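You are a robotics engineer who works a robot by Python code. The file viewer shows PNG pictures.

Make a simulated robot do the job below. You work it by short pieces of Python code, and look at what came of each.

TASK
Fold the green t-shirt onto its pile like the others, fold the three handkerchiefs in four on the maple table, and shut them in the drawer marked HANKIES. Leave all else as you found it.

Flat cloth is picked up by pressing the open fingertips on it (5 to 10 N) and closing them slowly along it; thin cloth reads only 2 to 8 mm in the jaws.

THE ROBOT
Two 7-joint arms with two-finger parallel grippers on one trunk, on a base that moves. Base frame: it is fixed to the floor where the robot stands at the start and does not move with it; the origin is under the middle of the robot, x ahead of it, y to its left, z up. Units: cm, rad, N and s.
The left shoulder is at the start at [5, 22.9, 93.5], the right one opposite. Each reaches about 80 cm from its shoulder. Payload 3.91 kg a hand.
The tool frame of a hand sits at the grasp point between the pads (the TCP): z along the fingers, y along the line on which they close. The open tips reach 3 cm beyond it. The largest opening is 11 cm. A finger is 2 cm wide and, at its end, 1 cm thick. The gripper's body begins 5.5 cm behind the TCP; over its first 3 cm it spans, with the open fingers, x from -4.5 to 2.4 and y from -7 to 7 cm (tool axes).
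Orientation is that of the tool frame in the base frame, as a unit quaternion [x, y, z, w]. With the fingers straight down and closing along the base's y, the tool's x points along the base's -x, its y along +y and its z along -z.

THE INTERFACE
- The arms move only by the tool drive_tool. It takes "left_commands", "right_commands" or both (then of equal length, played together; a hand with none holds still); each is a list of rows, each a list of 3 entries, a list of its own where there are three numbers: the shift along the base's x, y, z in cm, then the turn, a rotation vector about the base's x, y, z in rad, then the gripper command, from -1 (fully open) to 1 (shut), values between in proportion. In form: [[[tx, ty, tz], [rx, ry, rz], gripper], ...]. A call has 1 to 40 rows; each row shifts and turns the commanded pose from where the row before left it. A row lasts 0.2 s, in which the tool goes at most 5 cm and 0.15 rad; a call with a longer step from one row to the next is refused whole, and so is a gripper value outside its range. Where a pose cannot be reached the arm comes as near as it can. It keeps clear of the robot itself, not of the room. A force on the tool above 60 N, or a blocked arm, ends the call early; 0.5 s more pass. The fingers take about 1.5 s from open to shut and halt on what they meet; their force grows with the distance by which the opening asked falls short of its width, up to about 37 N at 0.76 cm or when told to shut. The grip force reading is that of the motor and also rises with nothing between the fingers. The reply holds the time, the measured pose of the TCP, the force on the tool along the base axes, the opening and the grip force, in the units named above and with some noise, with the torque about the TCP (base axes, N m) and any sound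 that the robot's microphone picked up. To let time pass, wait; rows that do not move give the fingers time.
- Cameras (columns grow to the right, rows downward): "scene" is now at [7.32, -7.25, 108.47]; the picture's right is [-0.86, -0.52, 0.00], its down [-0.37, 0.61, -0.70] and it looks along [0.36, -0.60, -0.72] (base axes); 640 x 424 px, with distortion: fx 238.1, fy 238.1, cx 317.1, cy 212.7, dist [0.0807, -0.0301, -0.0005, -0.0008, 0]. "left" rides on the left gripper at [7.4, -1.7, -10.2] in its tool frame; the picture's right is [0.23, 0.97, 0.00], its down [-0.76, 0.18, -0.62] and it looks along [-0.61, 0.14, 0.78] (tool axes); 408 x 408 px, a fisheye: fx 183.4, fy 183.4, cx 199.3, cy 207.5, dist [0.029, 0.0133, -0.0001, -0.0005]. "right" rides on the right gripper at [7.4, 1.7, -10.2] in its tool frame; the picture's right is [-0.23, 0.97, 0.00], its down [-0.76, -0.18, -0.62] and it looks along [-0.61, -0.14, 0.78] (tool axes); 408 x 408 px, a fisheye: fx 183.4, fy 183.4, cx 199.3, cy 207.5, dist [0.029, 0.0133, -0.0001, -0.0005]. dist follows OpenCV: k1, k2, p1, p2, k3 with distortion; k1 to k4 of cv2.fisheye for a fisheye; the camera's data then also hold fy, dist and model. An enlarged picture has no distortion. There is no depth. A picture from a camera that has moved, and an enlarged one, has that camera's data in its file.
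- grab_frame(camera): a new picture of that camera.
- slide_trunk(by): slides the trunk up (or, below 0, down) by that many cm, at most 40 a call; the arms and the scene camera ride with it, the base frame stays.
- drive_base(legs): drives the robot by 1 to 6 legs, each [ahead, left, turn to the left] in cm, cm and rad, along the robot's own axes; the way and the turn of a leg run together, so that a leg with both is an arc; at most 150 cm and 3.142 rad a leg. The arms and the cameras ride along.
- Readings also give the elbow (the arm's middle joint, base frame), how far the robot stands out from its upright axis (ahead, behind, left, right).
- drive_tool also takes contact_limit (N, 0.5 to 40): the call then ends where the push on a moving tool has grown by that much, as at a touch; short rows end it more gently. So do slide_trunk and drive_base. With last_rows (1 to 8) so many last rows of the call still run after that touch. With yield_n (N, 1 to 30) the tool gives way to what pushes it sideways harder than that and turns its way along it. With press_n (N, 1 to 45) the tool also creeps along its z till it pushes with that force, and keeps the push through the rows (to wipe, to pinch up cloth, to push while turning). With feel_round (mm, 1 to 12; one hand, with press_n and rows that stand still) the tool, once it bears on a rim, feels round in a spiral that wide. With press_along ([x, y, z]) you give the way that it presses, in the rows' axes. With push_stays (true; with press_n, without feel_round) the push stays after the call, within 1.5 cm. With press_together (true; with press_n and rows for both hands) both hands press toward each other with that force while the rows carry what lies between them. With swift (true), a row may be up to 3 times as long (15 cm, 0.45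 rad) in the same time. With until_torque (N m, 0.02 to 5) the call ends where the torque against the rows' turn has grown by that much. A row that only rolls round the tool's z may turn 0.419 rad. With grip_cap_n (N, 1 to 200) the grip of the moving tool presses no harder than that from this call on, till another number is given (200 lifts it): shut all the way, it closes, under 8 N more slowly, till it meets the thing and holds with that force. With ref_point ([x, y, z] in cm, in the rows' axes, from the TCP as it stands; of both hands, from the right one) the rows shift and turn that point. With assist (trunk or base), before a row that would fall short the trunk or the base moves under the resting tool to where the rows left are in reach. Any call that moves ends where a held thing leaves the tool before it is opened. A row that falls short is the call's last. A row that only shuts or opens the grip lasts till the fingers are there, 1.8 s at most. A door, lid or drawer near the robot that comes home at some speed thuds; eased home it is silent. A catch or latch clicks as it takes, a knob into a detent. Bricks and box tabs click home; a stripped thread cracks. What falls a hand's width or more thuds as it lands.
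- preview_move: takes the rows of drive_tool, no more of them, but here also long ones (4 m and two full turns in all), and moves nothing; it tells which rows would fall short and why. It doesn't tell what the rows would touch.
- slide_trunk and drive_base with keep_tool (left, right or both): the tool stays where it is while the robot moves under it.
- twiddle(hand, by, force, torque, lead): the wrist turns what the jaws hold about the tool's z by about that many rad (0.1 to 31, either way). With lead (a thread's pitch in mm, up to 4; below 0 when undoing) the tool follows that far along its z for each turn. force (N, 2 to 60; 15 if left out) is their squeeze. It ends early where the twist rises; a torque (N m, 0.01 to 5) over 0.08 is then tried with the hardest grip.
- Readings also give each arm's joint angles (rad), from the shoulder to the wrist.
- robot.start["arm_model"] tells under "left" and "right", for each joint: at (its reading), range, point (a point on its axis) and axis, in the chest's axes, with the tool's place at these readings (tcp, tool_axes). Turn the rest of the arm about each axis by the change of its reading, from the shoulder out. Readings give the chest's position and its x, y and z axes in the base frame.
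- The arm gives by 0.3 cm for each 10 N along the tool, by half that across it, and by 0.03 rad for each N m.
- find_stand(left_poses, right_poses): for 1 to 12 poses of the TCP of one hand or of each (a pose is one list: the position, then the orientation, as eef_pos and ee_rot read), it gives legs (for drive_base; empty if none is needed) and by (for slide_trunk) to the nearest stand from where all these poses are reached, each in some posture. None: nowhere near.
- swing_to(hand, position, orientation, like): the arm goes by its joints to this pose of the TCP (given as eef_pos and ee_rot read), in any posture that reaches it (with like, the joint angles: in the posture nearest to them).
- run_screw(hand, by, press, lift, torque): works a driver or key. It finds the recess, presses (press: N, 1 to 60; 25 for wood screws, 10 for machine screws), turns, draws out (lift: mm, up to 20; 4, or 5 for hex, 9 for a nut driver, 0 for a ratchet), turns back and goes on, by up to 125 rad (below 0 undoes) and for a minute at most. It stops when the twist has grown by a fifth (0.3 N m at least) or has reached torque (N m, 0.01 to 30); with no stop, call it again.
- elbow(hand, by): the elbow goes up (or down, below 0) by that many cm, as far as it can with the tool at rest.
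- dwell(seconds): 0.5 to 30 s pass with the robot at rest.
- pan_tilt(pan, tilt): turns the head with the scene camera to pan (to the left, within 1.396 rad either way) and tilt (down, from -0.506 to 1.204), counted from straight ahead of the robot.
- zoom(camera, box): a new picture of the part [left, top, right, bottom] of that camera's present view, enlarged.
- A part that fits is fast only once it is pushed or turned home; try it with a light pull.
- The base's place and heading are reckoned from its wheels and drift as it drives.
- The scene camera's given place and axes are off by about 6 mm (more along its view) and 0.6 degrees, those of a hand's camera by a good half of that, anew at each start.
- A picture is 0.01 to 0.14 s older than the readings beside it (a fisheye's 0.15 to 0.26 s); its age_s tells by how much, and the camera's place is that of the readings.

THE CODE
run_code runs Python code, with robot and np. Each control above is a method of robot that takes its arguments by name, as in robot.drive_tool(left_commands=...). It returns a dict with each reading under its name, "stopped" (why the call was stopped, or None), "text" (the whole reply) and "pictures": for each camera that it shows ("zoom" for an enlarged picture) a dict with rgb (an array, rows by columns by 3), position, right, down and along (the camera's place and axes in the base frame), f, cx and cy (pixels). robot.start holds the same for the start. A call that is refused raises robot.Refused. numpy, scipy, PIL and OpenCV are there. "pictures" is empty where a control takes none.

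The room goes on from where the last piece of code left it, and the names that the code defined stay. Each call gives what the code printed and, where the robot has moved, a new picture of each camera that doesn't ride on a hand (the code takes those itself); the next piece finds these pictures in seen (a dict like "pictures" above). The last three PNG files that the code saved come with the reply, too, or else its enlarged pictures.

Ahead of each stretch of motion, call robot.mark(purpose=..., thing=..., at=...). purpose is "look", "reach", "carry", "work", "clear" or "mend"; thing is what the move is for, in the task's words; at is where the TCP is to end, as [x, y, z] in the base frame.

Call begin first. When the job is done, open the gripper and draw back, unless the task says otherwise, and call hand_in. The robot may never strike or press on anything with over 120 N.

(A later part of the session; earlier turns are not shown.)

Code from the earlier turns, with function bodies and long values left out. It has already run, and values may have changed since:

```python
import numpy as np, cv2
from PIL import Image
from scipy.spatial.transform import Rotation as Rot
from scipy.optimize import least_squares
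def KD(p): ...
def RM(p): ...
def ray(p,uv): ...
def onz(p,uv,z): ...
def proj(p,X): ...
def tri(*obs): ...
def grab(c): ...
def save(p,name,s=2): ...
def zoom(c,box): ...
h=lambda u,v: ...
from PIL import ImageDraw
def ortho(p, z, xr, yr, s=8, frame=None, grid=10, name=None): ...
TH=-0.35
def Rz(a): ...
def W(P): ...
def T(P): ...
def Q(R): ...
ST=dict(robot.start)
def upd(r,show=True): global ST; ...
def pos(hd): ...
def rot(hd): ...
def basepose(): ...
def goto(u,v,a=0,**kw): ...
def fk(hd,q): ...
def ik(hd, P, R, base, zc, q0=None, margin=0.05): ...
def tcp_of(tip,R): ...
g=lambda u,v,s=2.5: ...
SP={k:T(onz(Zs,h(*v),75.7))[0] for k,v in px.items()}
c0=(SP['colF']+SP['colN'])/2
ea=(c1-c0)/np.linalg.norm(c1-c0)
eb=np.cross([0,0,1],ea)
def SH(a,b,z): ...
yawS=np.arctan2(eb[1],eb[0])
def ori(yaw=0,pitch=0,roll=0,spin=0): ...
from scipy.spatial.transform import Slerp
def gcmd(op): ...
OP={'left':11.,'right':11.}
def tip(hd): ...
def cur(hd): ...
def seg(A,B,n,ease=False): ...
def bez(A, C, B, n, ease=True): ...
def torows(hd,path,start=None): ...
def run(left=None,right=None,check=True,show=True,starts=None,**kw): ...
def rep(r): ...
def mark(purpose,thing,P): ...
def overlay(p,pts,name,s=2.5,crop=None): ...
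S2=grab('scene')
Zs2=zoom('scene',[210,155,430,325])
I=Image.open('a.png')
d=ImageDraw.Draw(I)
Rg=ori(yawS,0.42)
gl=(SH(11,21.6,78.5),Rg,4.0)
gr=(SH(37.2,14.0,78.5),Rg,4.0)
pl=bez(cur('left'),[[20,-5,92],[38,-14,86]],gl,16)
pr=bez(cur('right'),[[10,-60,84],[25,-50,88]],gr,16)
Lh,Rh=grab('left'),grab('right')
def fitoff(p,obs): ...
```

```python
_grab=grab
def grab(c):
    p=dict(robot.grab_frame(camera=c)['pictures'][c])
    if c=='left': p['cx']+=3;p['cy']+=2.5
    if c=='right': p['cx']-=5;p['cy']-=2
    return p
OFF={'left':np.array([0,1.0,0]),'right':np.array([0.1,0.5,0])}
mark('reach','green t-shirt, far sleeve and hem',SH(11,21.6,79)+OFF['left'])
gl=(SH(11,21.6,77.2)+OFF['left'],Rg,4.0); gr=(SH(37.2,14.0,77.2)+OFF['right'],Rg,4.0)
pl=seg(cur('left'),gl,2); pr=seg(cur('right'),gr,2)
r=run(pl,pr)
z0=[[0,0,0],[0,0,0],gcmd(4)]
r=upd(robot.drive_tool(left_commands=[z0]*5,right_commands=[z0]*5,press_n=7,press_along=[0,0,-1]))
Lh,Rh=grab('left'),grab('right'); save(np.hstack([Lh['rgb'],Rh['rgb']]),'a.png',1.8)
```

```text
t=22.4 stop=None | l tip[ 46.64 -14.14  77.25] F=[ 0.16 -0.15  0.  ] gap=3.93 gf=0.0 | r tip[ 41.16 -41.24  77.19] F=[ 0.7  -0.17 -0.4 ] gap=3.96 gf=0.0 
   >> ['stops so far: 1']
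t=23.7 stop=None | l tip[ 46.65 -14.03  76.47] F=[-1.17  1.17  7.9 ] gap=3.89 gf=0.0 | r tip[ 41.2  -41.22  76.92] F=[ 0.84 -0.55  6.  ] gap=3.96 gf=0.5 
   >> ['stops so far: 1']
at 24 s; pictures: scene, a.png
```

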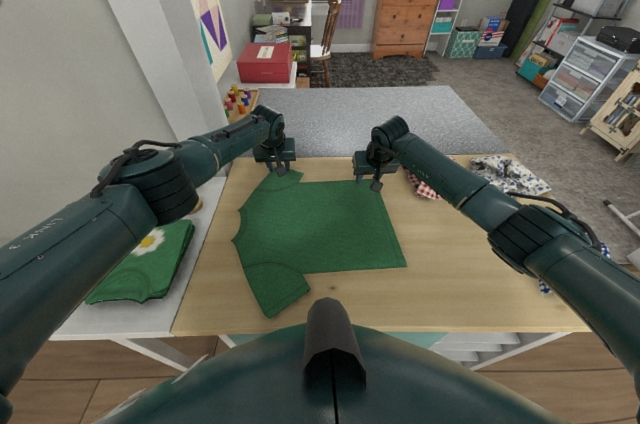

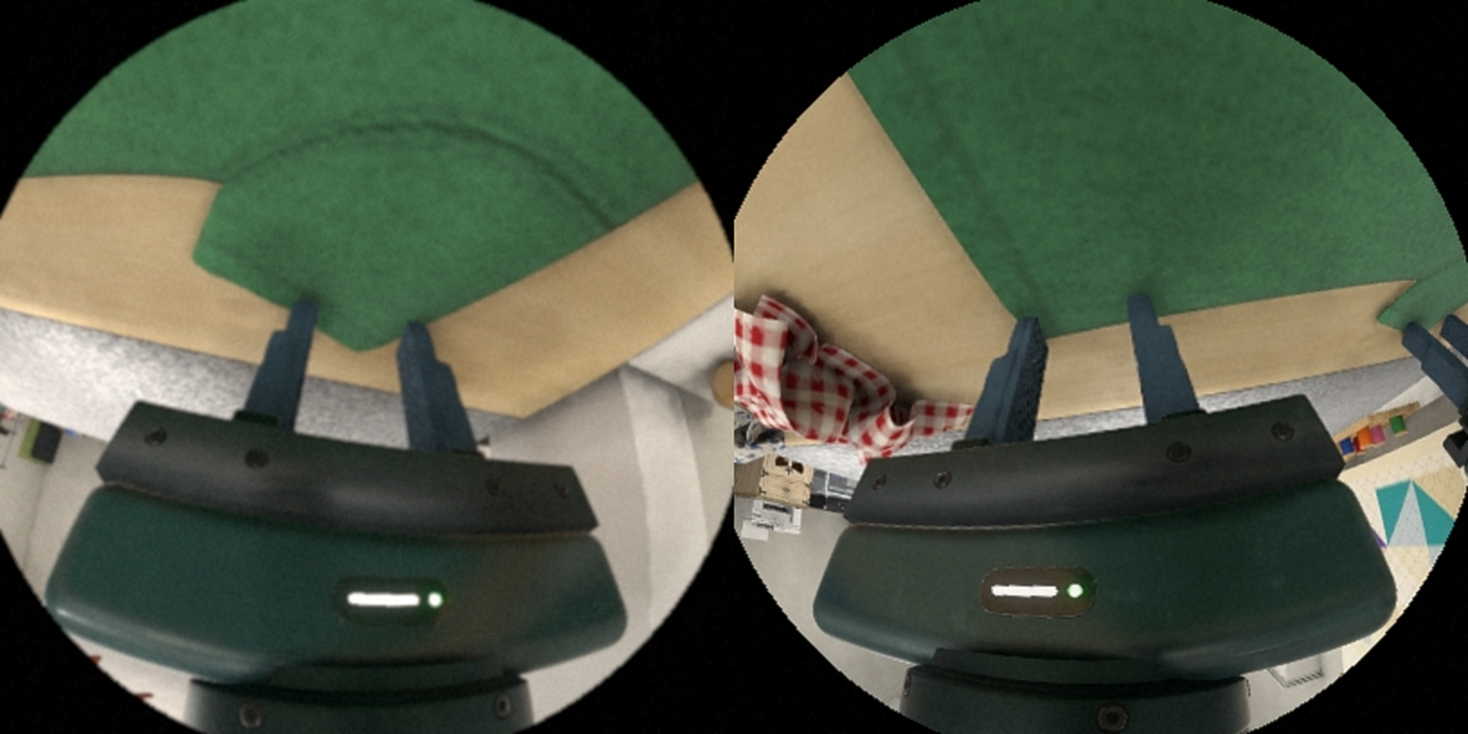

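```python
def pinch(shifts,n=7,press=7,op=None):
    a={}
    for hd,sh in shifts.items():
        o=OP[hd] if op is None else op
        d=(Rz(TH)@np.array(sh,float)/n).tolist()
        a[hd+'_commands']=[[d,[0,0,0],gcmd(o*(1-(i+1)/n))] for i in range(n)]+[[[0,0,0],[0,0,0],1]]*2
        OP[hd]=0.
    r=upd(robot.drive_tool(**a,press_n=press,press_along=[0,0,-1])); return r
def hands(name='a.png',s=1.8):
    global Lh,Rh
    Lh,Rh=grab('left'),grab('right'); save(np.hstack([Lh['rgb'],Rh['rgb']]),name,s)
mark('work','green t-shirt, pinch far sleeve and hem',tip('left')+[0,0,3])
r=pinch({'left':1.8*ea,'right':-1.8*ea}); hands()
```

```text
t=25.6 stop=None | l tip[ 46.86 -15.81  76.51] F=[-0.64  1.47  6.6 ] gap=0.33 gf=37.0 | r tip[ 41.05 -39.5   76.92] F=[ 1.07 -2.06  7.2 ] gap=0.33 gf=37.6 
   >> ['stops so far: 1']
at 26 s; pictures: scene, a.png
```

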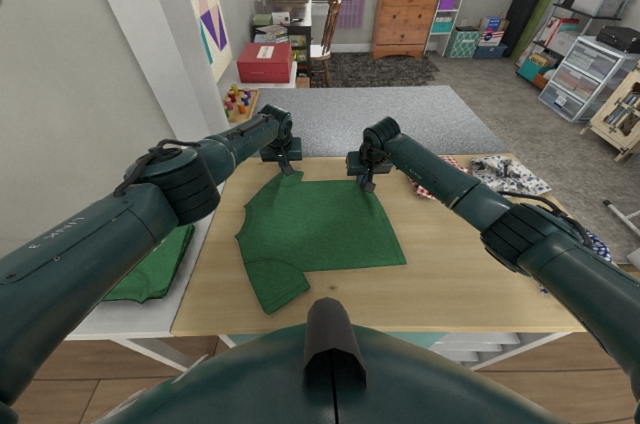

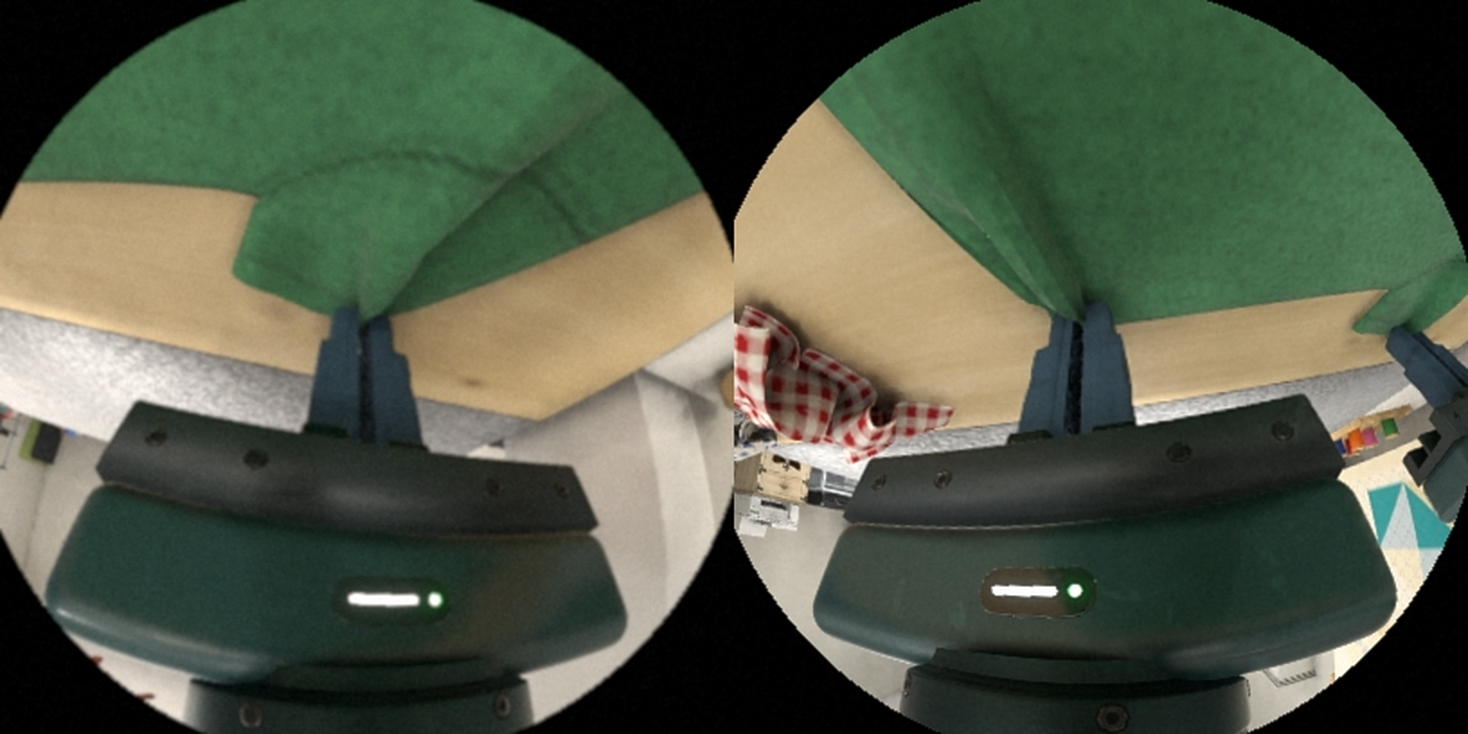

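```python
ZT=76.0
def topview(name='o.png',box=(210,155,430,325),xr=(-2,58),yr=(-60,2),s=16,z=75.7,pts=(),lines=(),grid=5,cam='scene'):
    Z=zoom(cam,box); ortho(Z,z,xr,yr,s,frame=W,name=name,grid=grid)
    I=Image.open(name); d=ImageDraw.Draw(I)
    f=lambda v:((yr[1]-v[1])*s,(xr[1]-v[0])*s)
    for v in pts:
        x,y=f(v); d.ellipse([x-3,y-3,x+3,y+3],outline=(255,0,0))
    for a,b in lines: d.line([f(a),f(b)],fill=(255,0,255))
    I.save(name); return Z
topview(pts=SP.values());
```

```text
at 26 s; pictures: o.png
```

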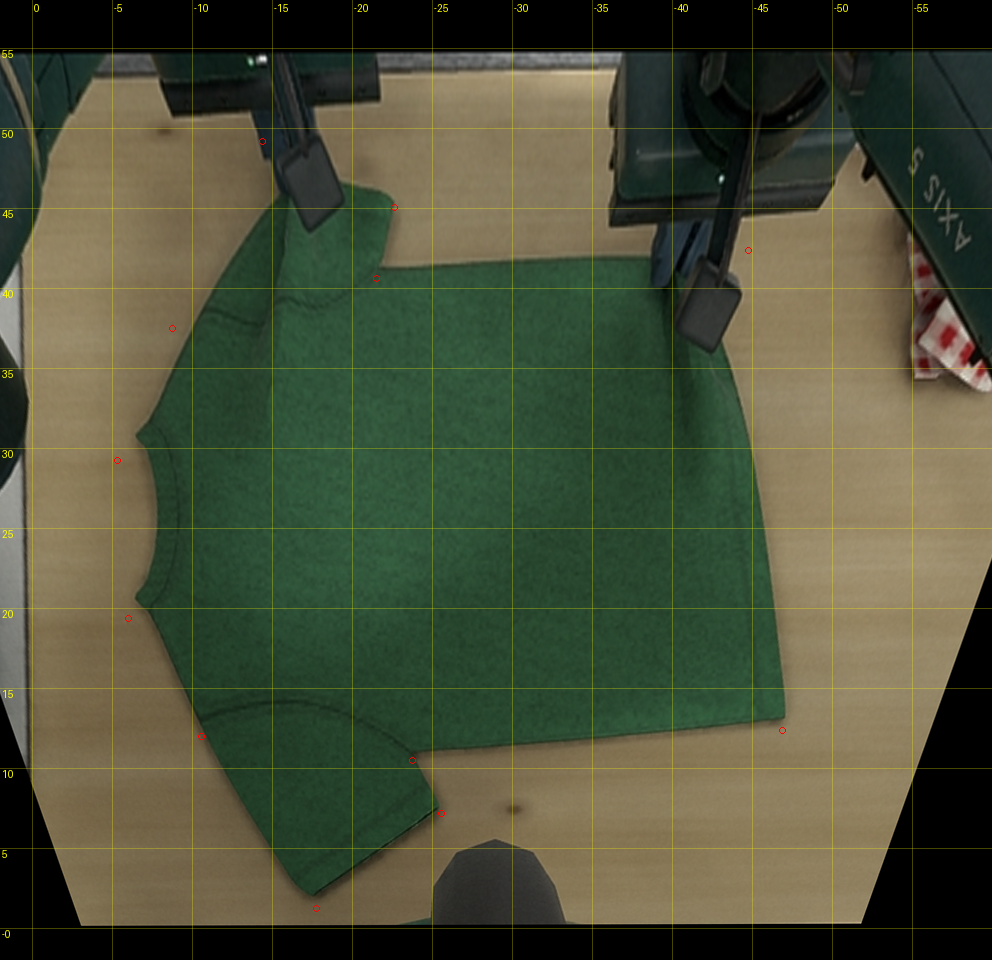

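```python
def arc(P0,P1,H,R0,R1,n,op=0.,t0=0,t1=1,power=1.):
    P0=np.array(P0,float);P1=np.array(P1,float); sl=Slerp([0,1],Rot.from_matrix([R0,R1])); out=[]
    for i in range(1,n+1):
        t=t0+(t1-t0)*i/n; s=(1-np.cos(np.pi*t))/2
        p=P0*(1-s)+P1*s; p[2]+=H*np.sin(np.pi*t)**power
        out.append((p,sl(t).as_matrix(),op))
    return out
def toSH(P): d=np.array(P)-c0; return np.array([d@ea,d@eb,P[2]])
R7=ori(yawS,0.68)
EL=SH(12.6,-3.3,77.8)+OFF['left']; ER=SH(35.6,4.2,78.0)+OFF['right']
pl=arc(tip('left'),EL,10.8,rot('left'),R7,20); pr=arc(tip('right'),ER,4.8,rot('right'),R7,20)
mark('work','green t-shirt, fold far side in',EL+[0,0,2])
print(robot.preview_move(left_commands=torows('left',pl),right_commands=torows('right',pr))['text'])
r=run(pl[:13],pr[:13]); hands(); save(zoom('scene',[210,130,430,300]),'b.png')
```

```text
every row is in reach
t=28.7 stop=None | l tip[ 28.75 -17.06  86.58] F=[ 0.83 -0.23 -0.2 ] gap=0.33 gf=36.4 | r tip[ 33.89 -40.07  81.46] F=[ 1.08 -0.03 -0.9 ] gap=0.33 gf=36.8 
   >> ['stops so far: 1']
at 29 s; pictures: scene, a.png, b.png
```

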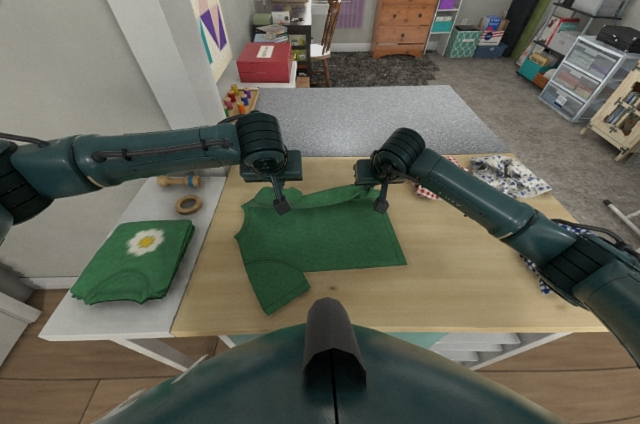

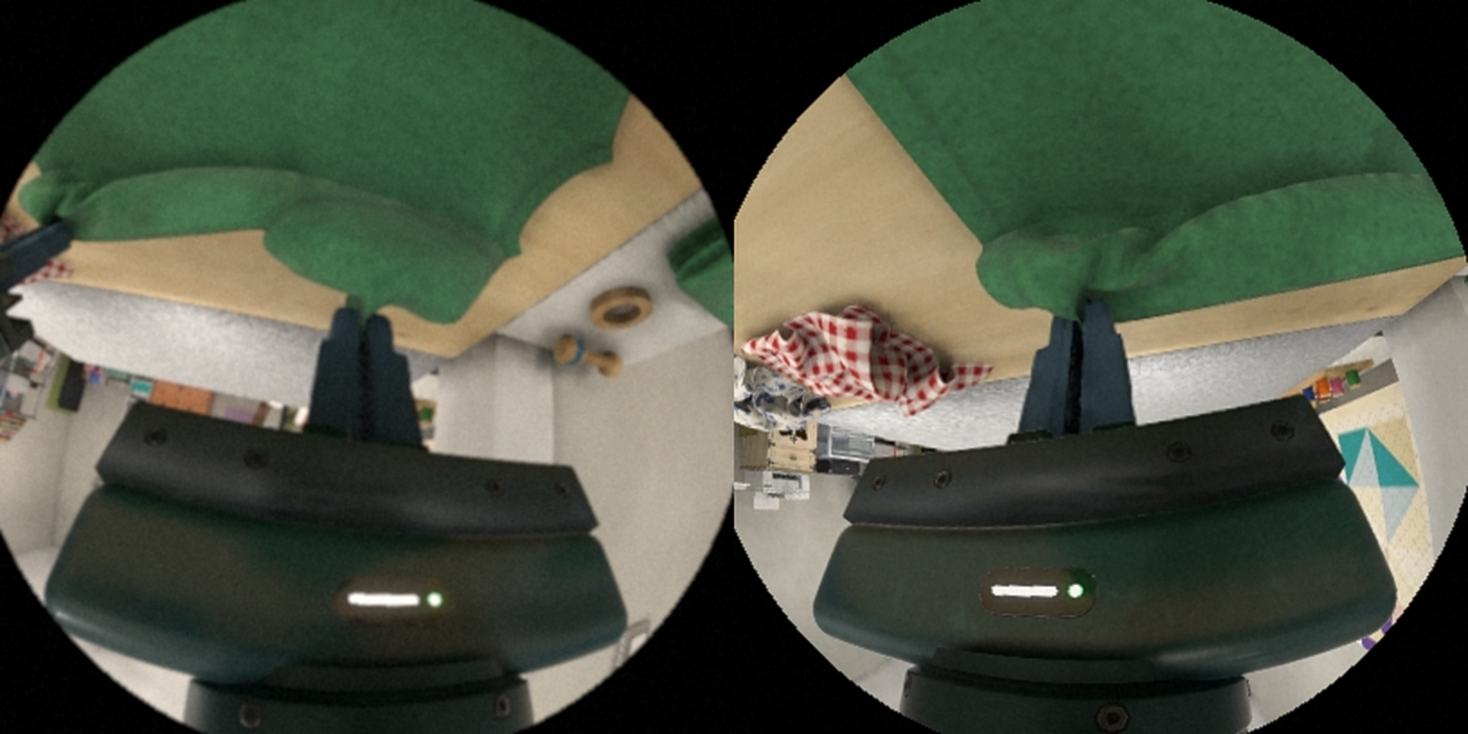

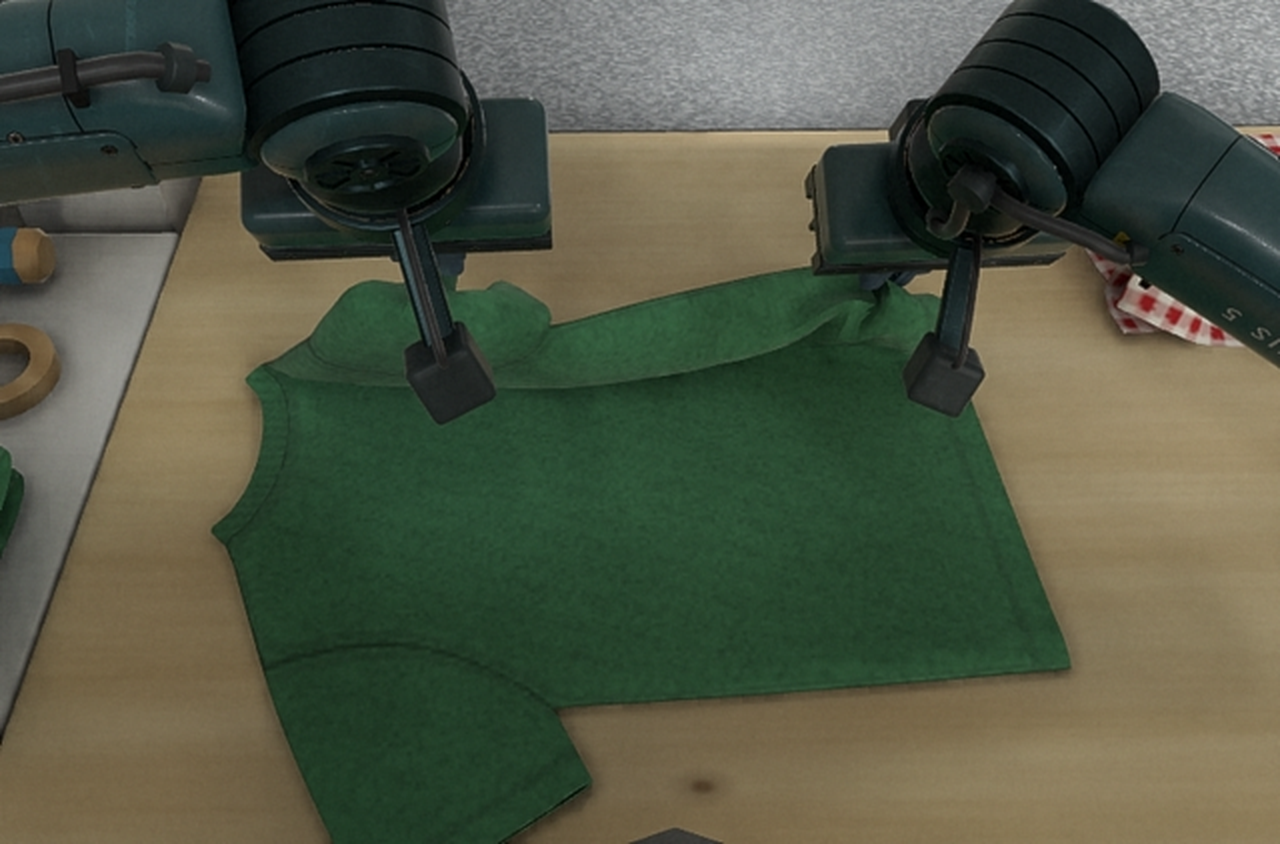

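```python
Z=zoom('scene',[210,130,430,300])
for n,a,b in [('armpit/sleeve low',(264,233),(551,320)),('sleeve top',(462,322),(350,287)),('collar far',(612,160),(247,379))]:
    X,e=tri((Lh,g(*a,1.8)),(Z,h(*b))); print(n,toSH(T(X)),e)
print(toSH(tip('left')),toSH(tip('right')))
save(zoom('scene',[235,170,320,225]),'a.png'); save(zoom('scene',[315,170,400,225]),'b.png')
save(Lh,'c.png',2.5)
```

```text
armpit/sleeve low [17.67  3.78 81.74] [0.14, 0.14]
sleeve top [ 8.79  0.01 87.57] [0.28, 0.28]
collar far [ 6.53 -6.49 87.2 ] [1.79, 1.79]
[11.68  3.59 86.58] [35.02  6.97 81.46]
at 29 s; pictures: a.png, b.png, c.png
```

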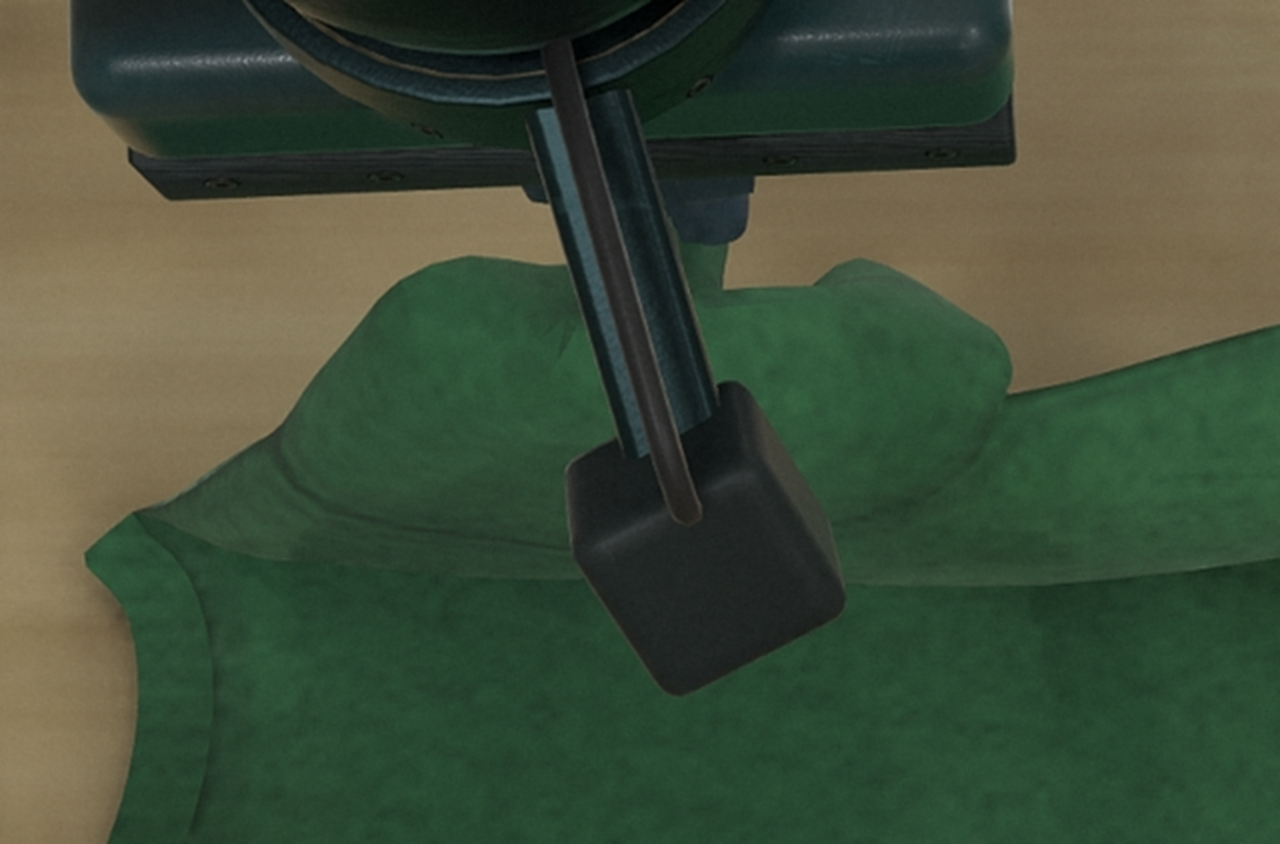

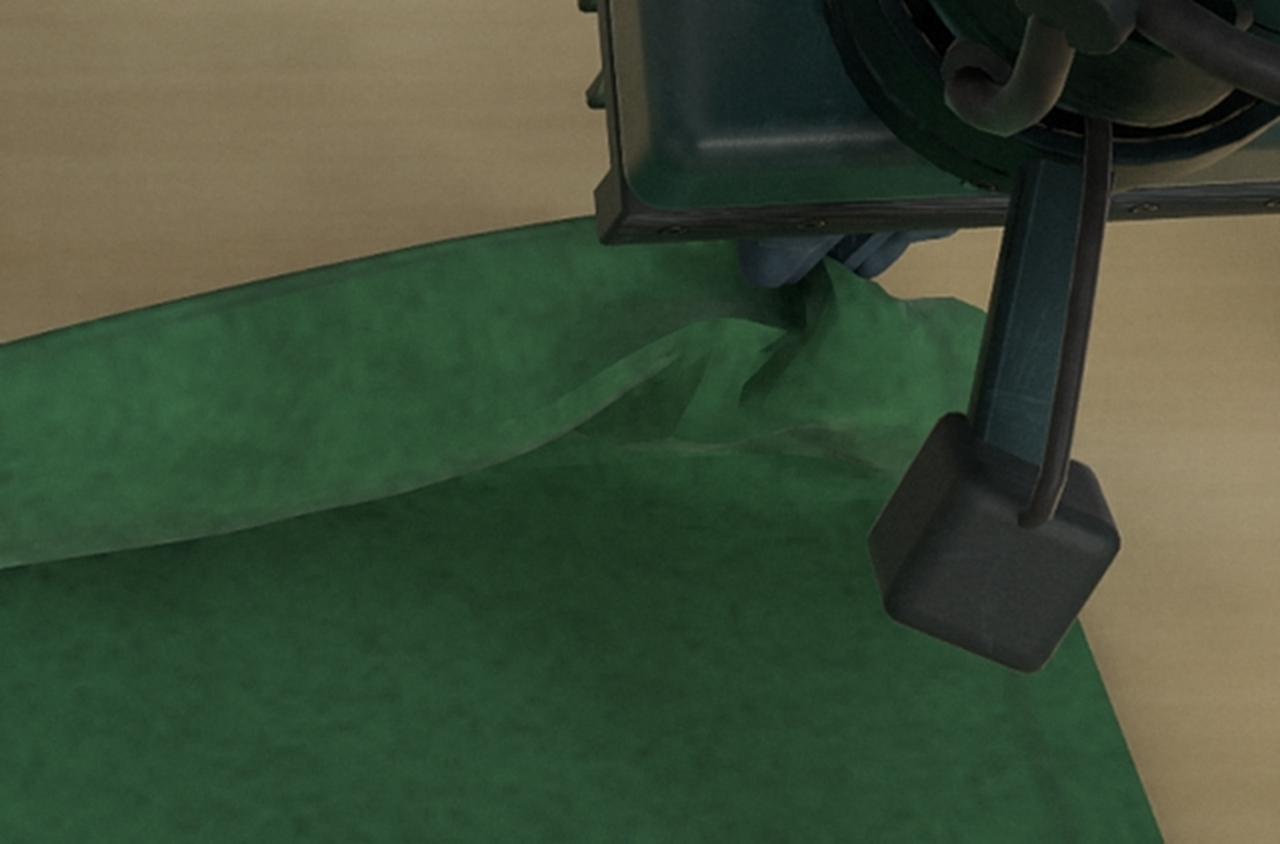

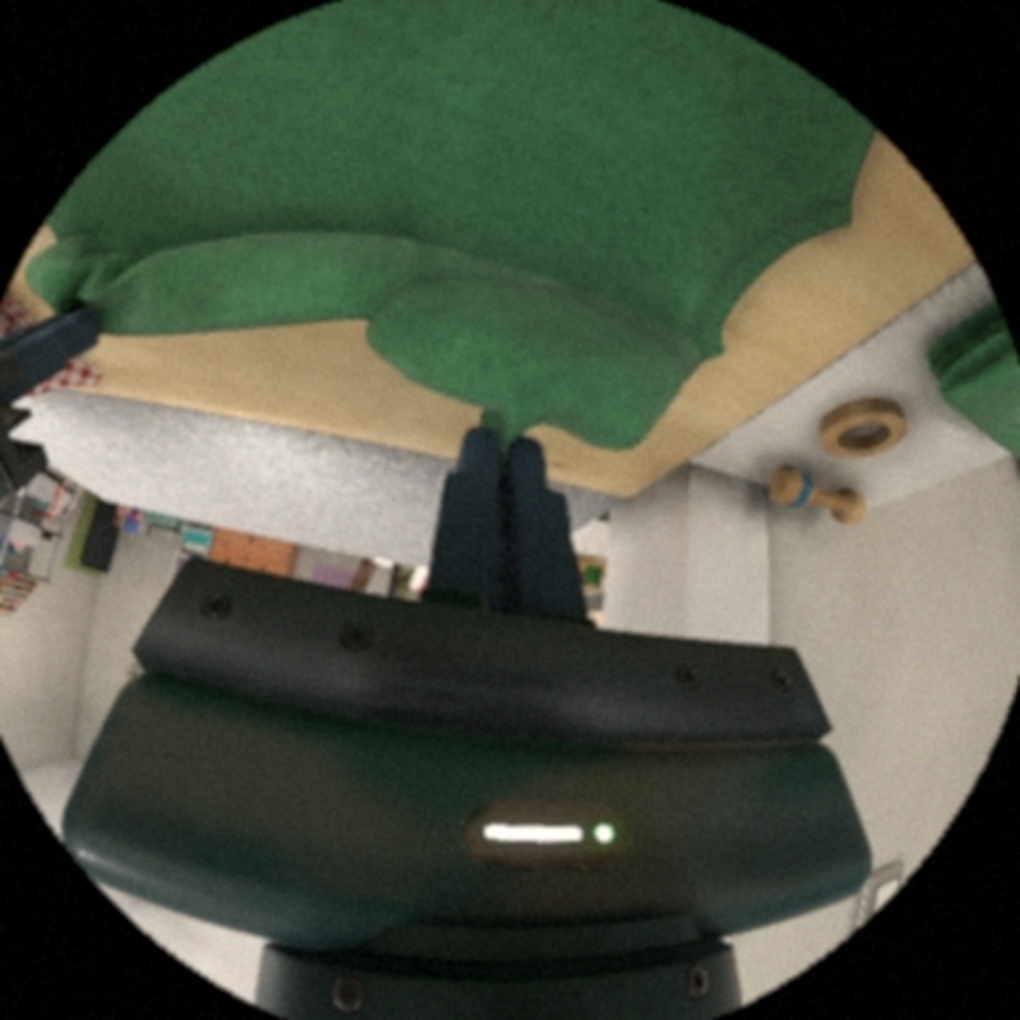

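```python
mark('work','green t-shirt, fold far side in',SH(11.3,0,93))
A=(SH(11.0,0.5,91.0),ori(yawS,0.65),0.); B=(SH(35.8,4.5,85.0),ori(yawS,0.65),0.)
r=run(seg(cur('left'),A,5),seg(cur('right'),B,5)); hands(); save(zoom('scene',[210,130,430,300]),'b.png')
```

```text
t=30.7 stop=None | l tip[ 25.59 -16.68  91.  ] F=[ 0.45 -0.37 -0.2 ] gap=0.33 gf=36.9 | r tip[ 31.48 -41.    84.98] F=[ 1.57  0.36 -0.7 ] gap=0.33 gf=37.3 
   >> ['stops so far: 1']
at 31 s; pictures: scene, a.png, b.png
```

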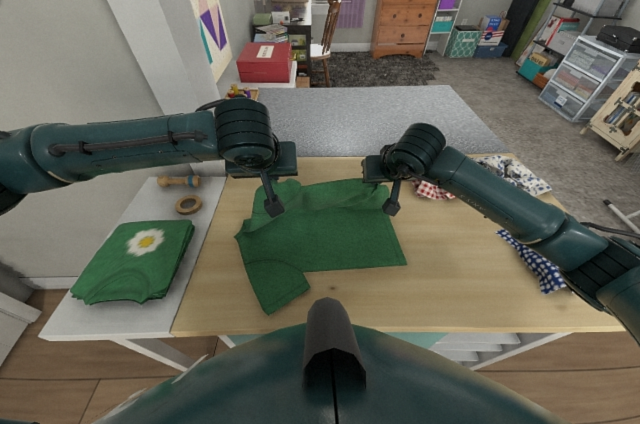

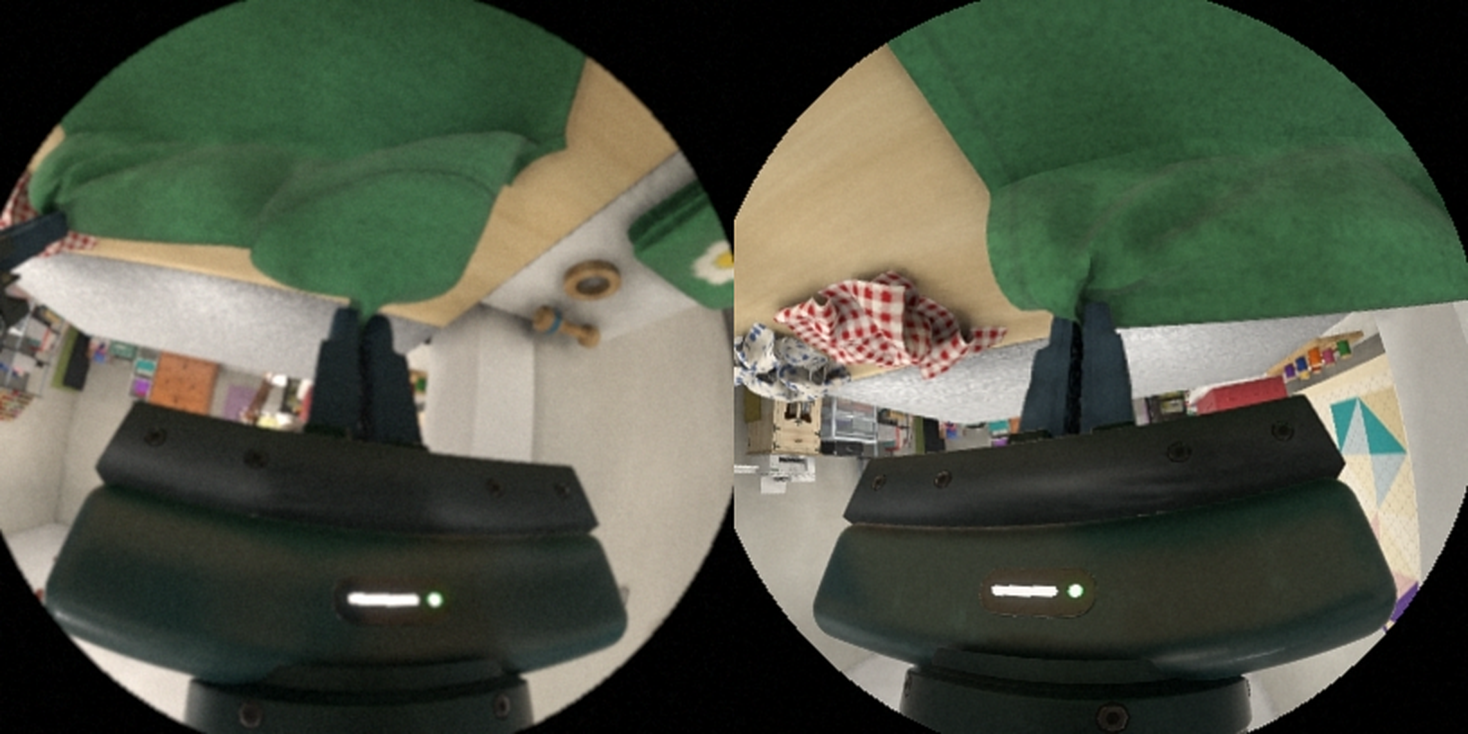

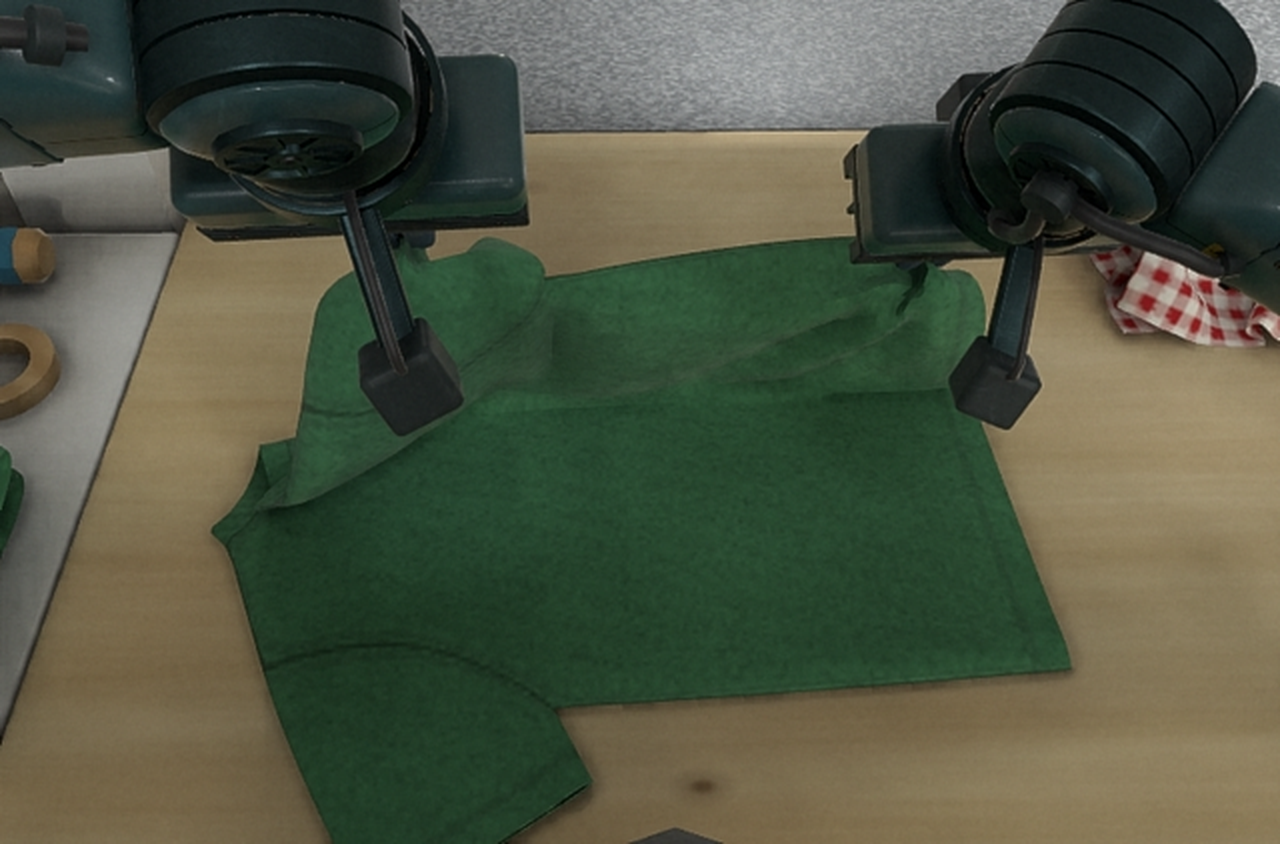

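```python
mark('mend','green t-shirt, pull the collar flat',SH(9.8,16,92))
A=(SH(9.8,16.0,89.3),ori(yawS,0.65),0.); B=(SH(35.2,11.0,81.8),ori(yawS,0.65),0.)
r=run(bez(cur('left'),[SH(10,9,92)],A,8),bez(cur('right'),[SH(35.4,8,84)],B,8)); hands(); save(zoom('scene',[210,130,430,300]),'b.png')
```

```text
t=33.1 stop=None | l tip[ 40.95 -14.27  89.27] F=[ 0.12 -0.91 -0.4 ] gap=0.33 gf=37.0 | r tip[ 38.   -39.89  81.8 ] F=[ 1.43  0.74 -0.5 ] gap=0.33 gf=37.2 
   >> ['stops so far: 1']
at 33 s; pictures: scene, a.png, b.png
```

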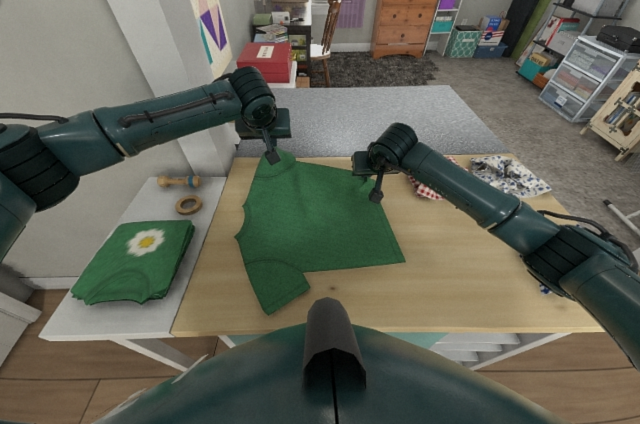

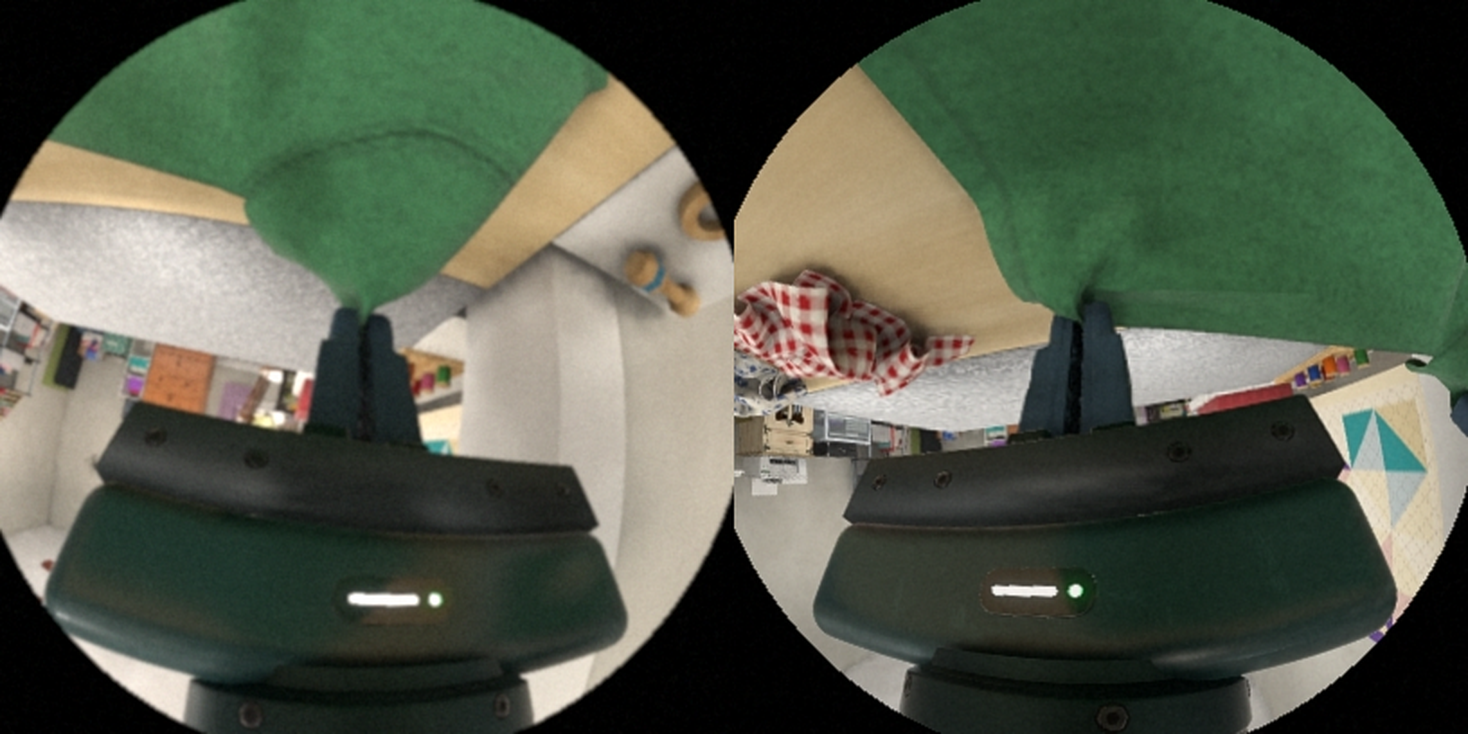

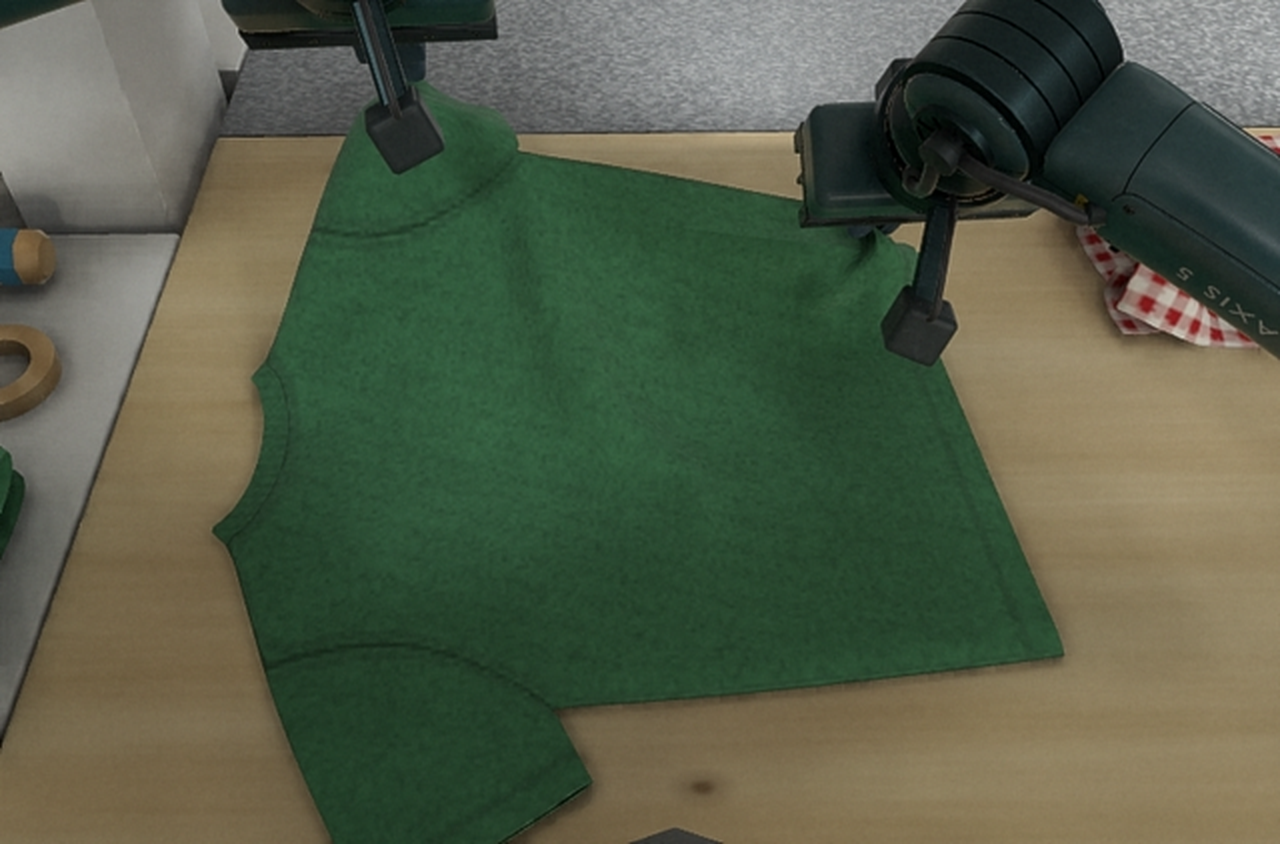

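```python
mark('work','green t-shirt, fold far side in',SH(10,-4.5,83))
A=(SH(9.8,-4.5,81.0),ori(yawS,0.75),0.); B=(SH(35.8,1.5,80.0),ori(yawS,0.75),0.)
pl=bez(cur('left'),[SH(9.8,7,91.5),SH(9.8,-2,88)],A,14); pr=bez(cur('right'),[SH(35.3,7,83.2),SH(35.6,3,82.6)],B,14)
print([round(float(np.linalg.norm(a[0]-b[0])),1) for a,b in zip(pl,pr)])
r=run(pl,pr); hands(); save(zoom('scene',[210,150,430,320]),'b.png')
```

```text
[26.8, 26.7, 26.6, 26.6, 26.5, 26.5, 26.5, 26.5, 26.5, 26.5, 26.6, 26.6, 26.7, 26.7]
t=36.5 stop=None | l tip[ 20.59 -15.77  81.  ] F=[ 0.86 -1.18 -0.1 ] gap=0.33 gf=37.2 | r tip[ 28.47 -41.22  80.02] F=[ 1.38  1.46 -0.7 ] gap=0.33 gf=36.8 
   >> ['stops so far: 1']
at 37 s; pictures: scene, a.png, b.png
```

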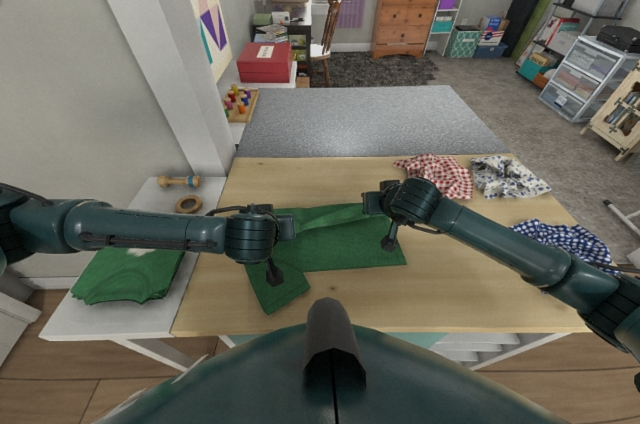

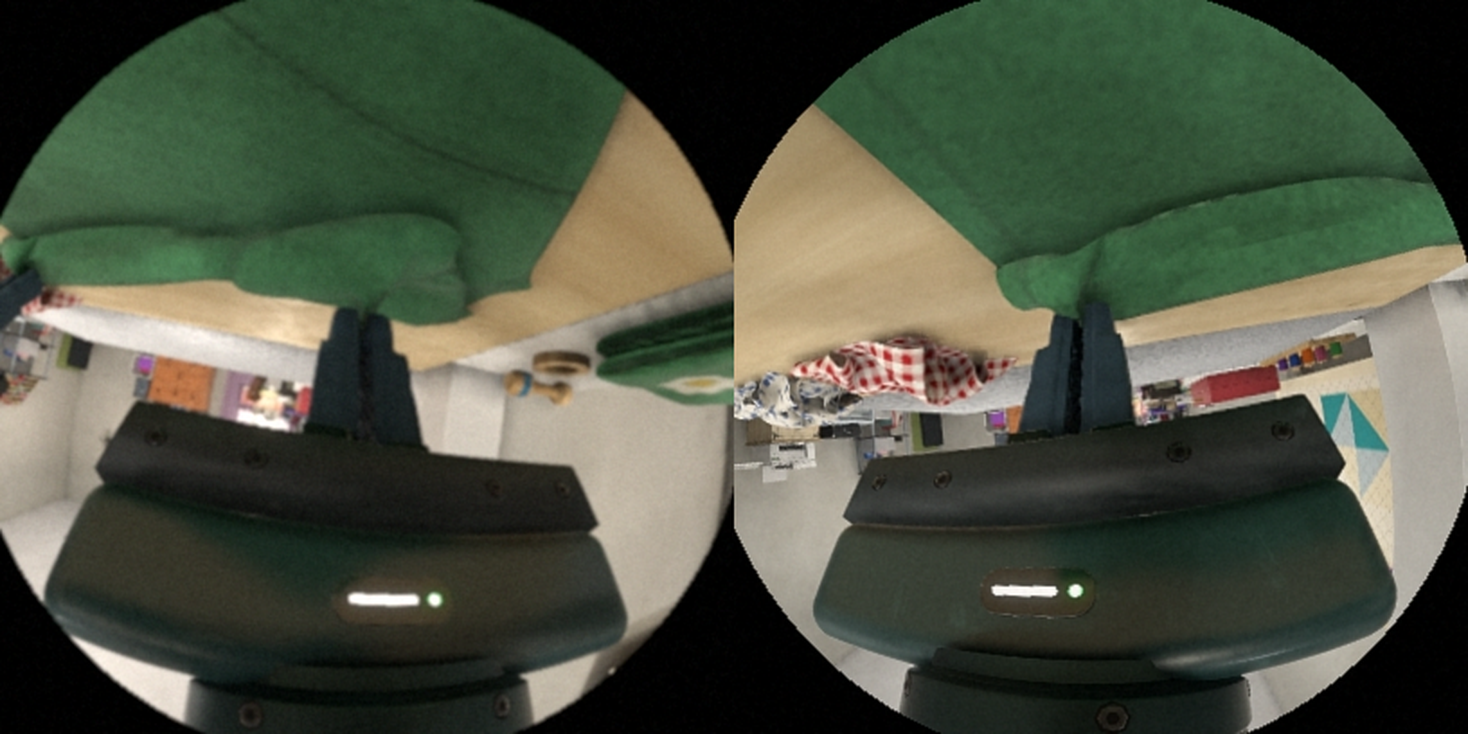

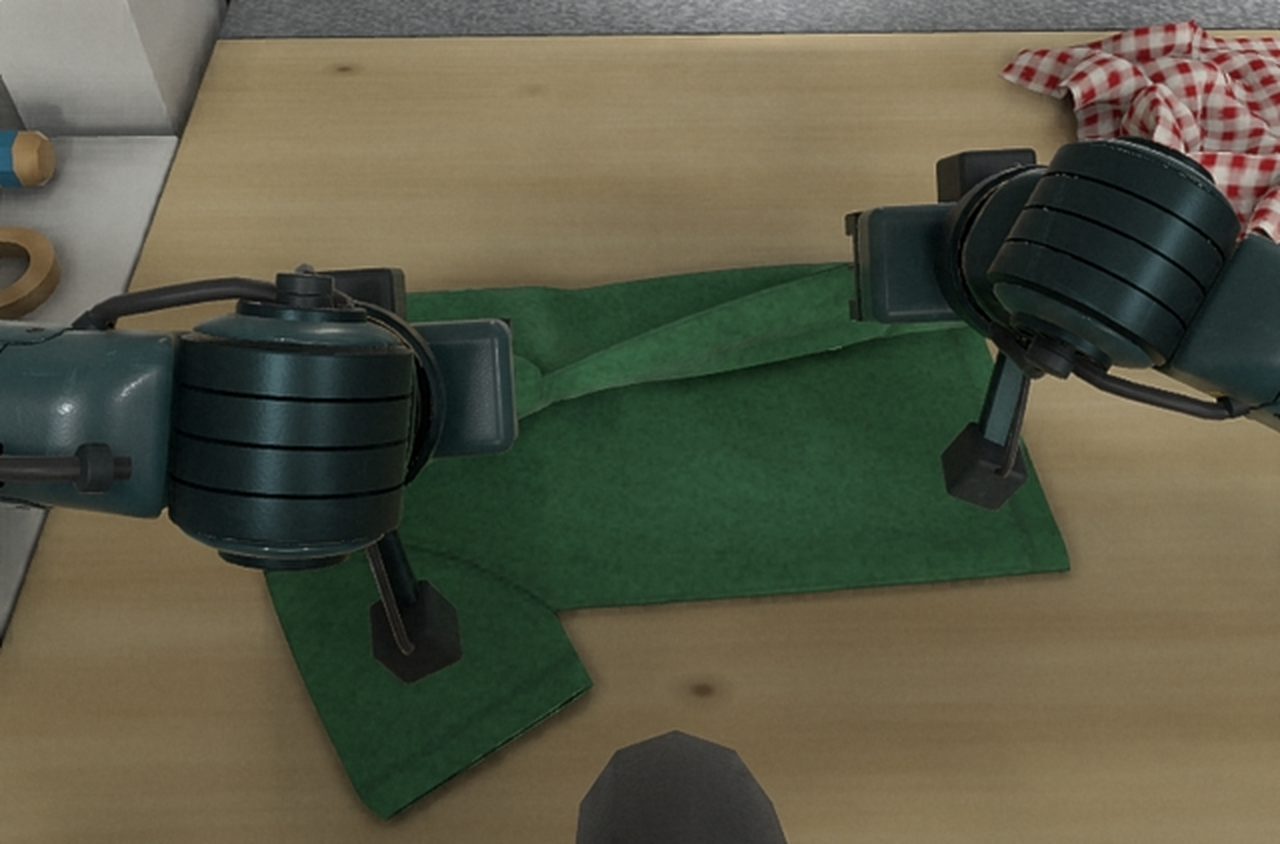

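```python
Z=zoom('scene',[210,150,430,320])
for z in(76.5,): print([toSH(p) for p in T(onz(Z,[h(420,292),h(570,288),h(700,272),h(830,264),h(700,377),h(830,348),h(556,607),h(1069,569)],z))])
for z in(79,80): print([toSH(p) for p in T(onz(Z,[h(545,377),h(700,312),h(850,266)],z))])
save(zoom('scene',[280,190,380,245]),'a.png'); save(Lh,'b.png',2.5); save(Rh,'c.png',2.5)
```

```text
[array([10.46,  4.21, 76.5 ]), array([18.51,  3.92, 76.5 ]), array([25.63,  4.59, 76.5 ]), array([32.81,  4.67, 76.5 ]), array([24.8 , -2.66, 76.5 ]), array([31.7 , -1.26, 76.5 ]), array([ 17.11, -14.86,  76.5 ]), array([ 39.95, -14.67,  76.5 ])]
[array([17.06, -4.07, 79.  ]), array([24.93, -0.49, 79.  ]), array([33.06,  2.11, 79.  ])]
[array([17.09, -4.87, 80.  ]), array([24.79, -1.36, 80.  ]), array([32.73,  1.18, 80.  ])]
at 37 s; pictures: a.png, b.png, c.png
```

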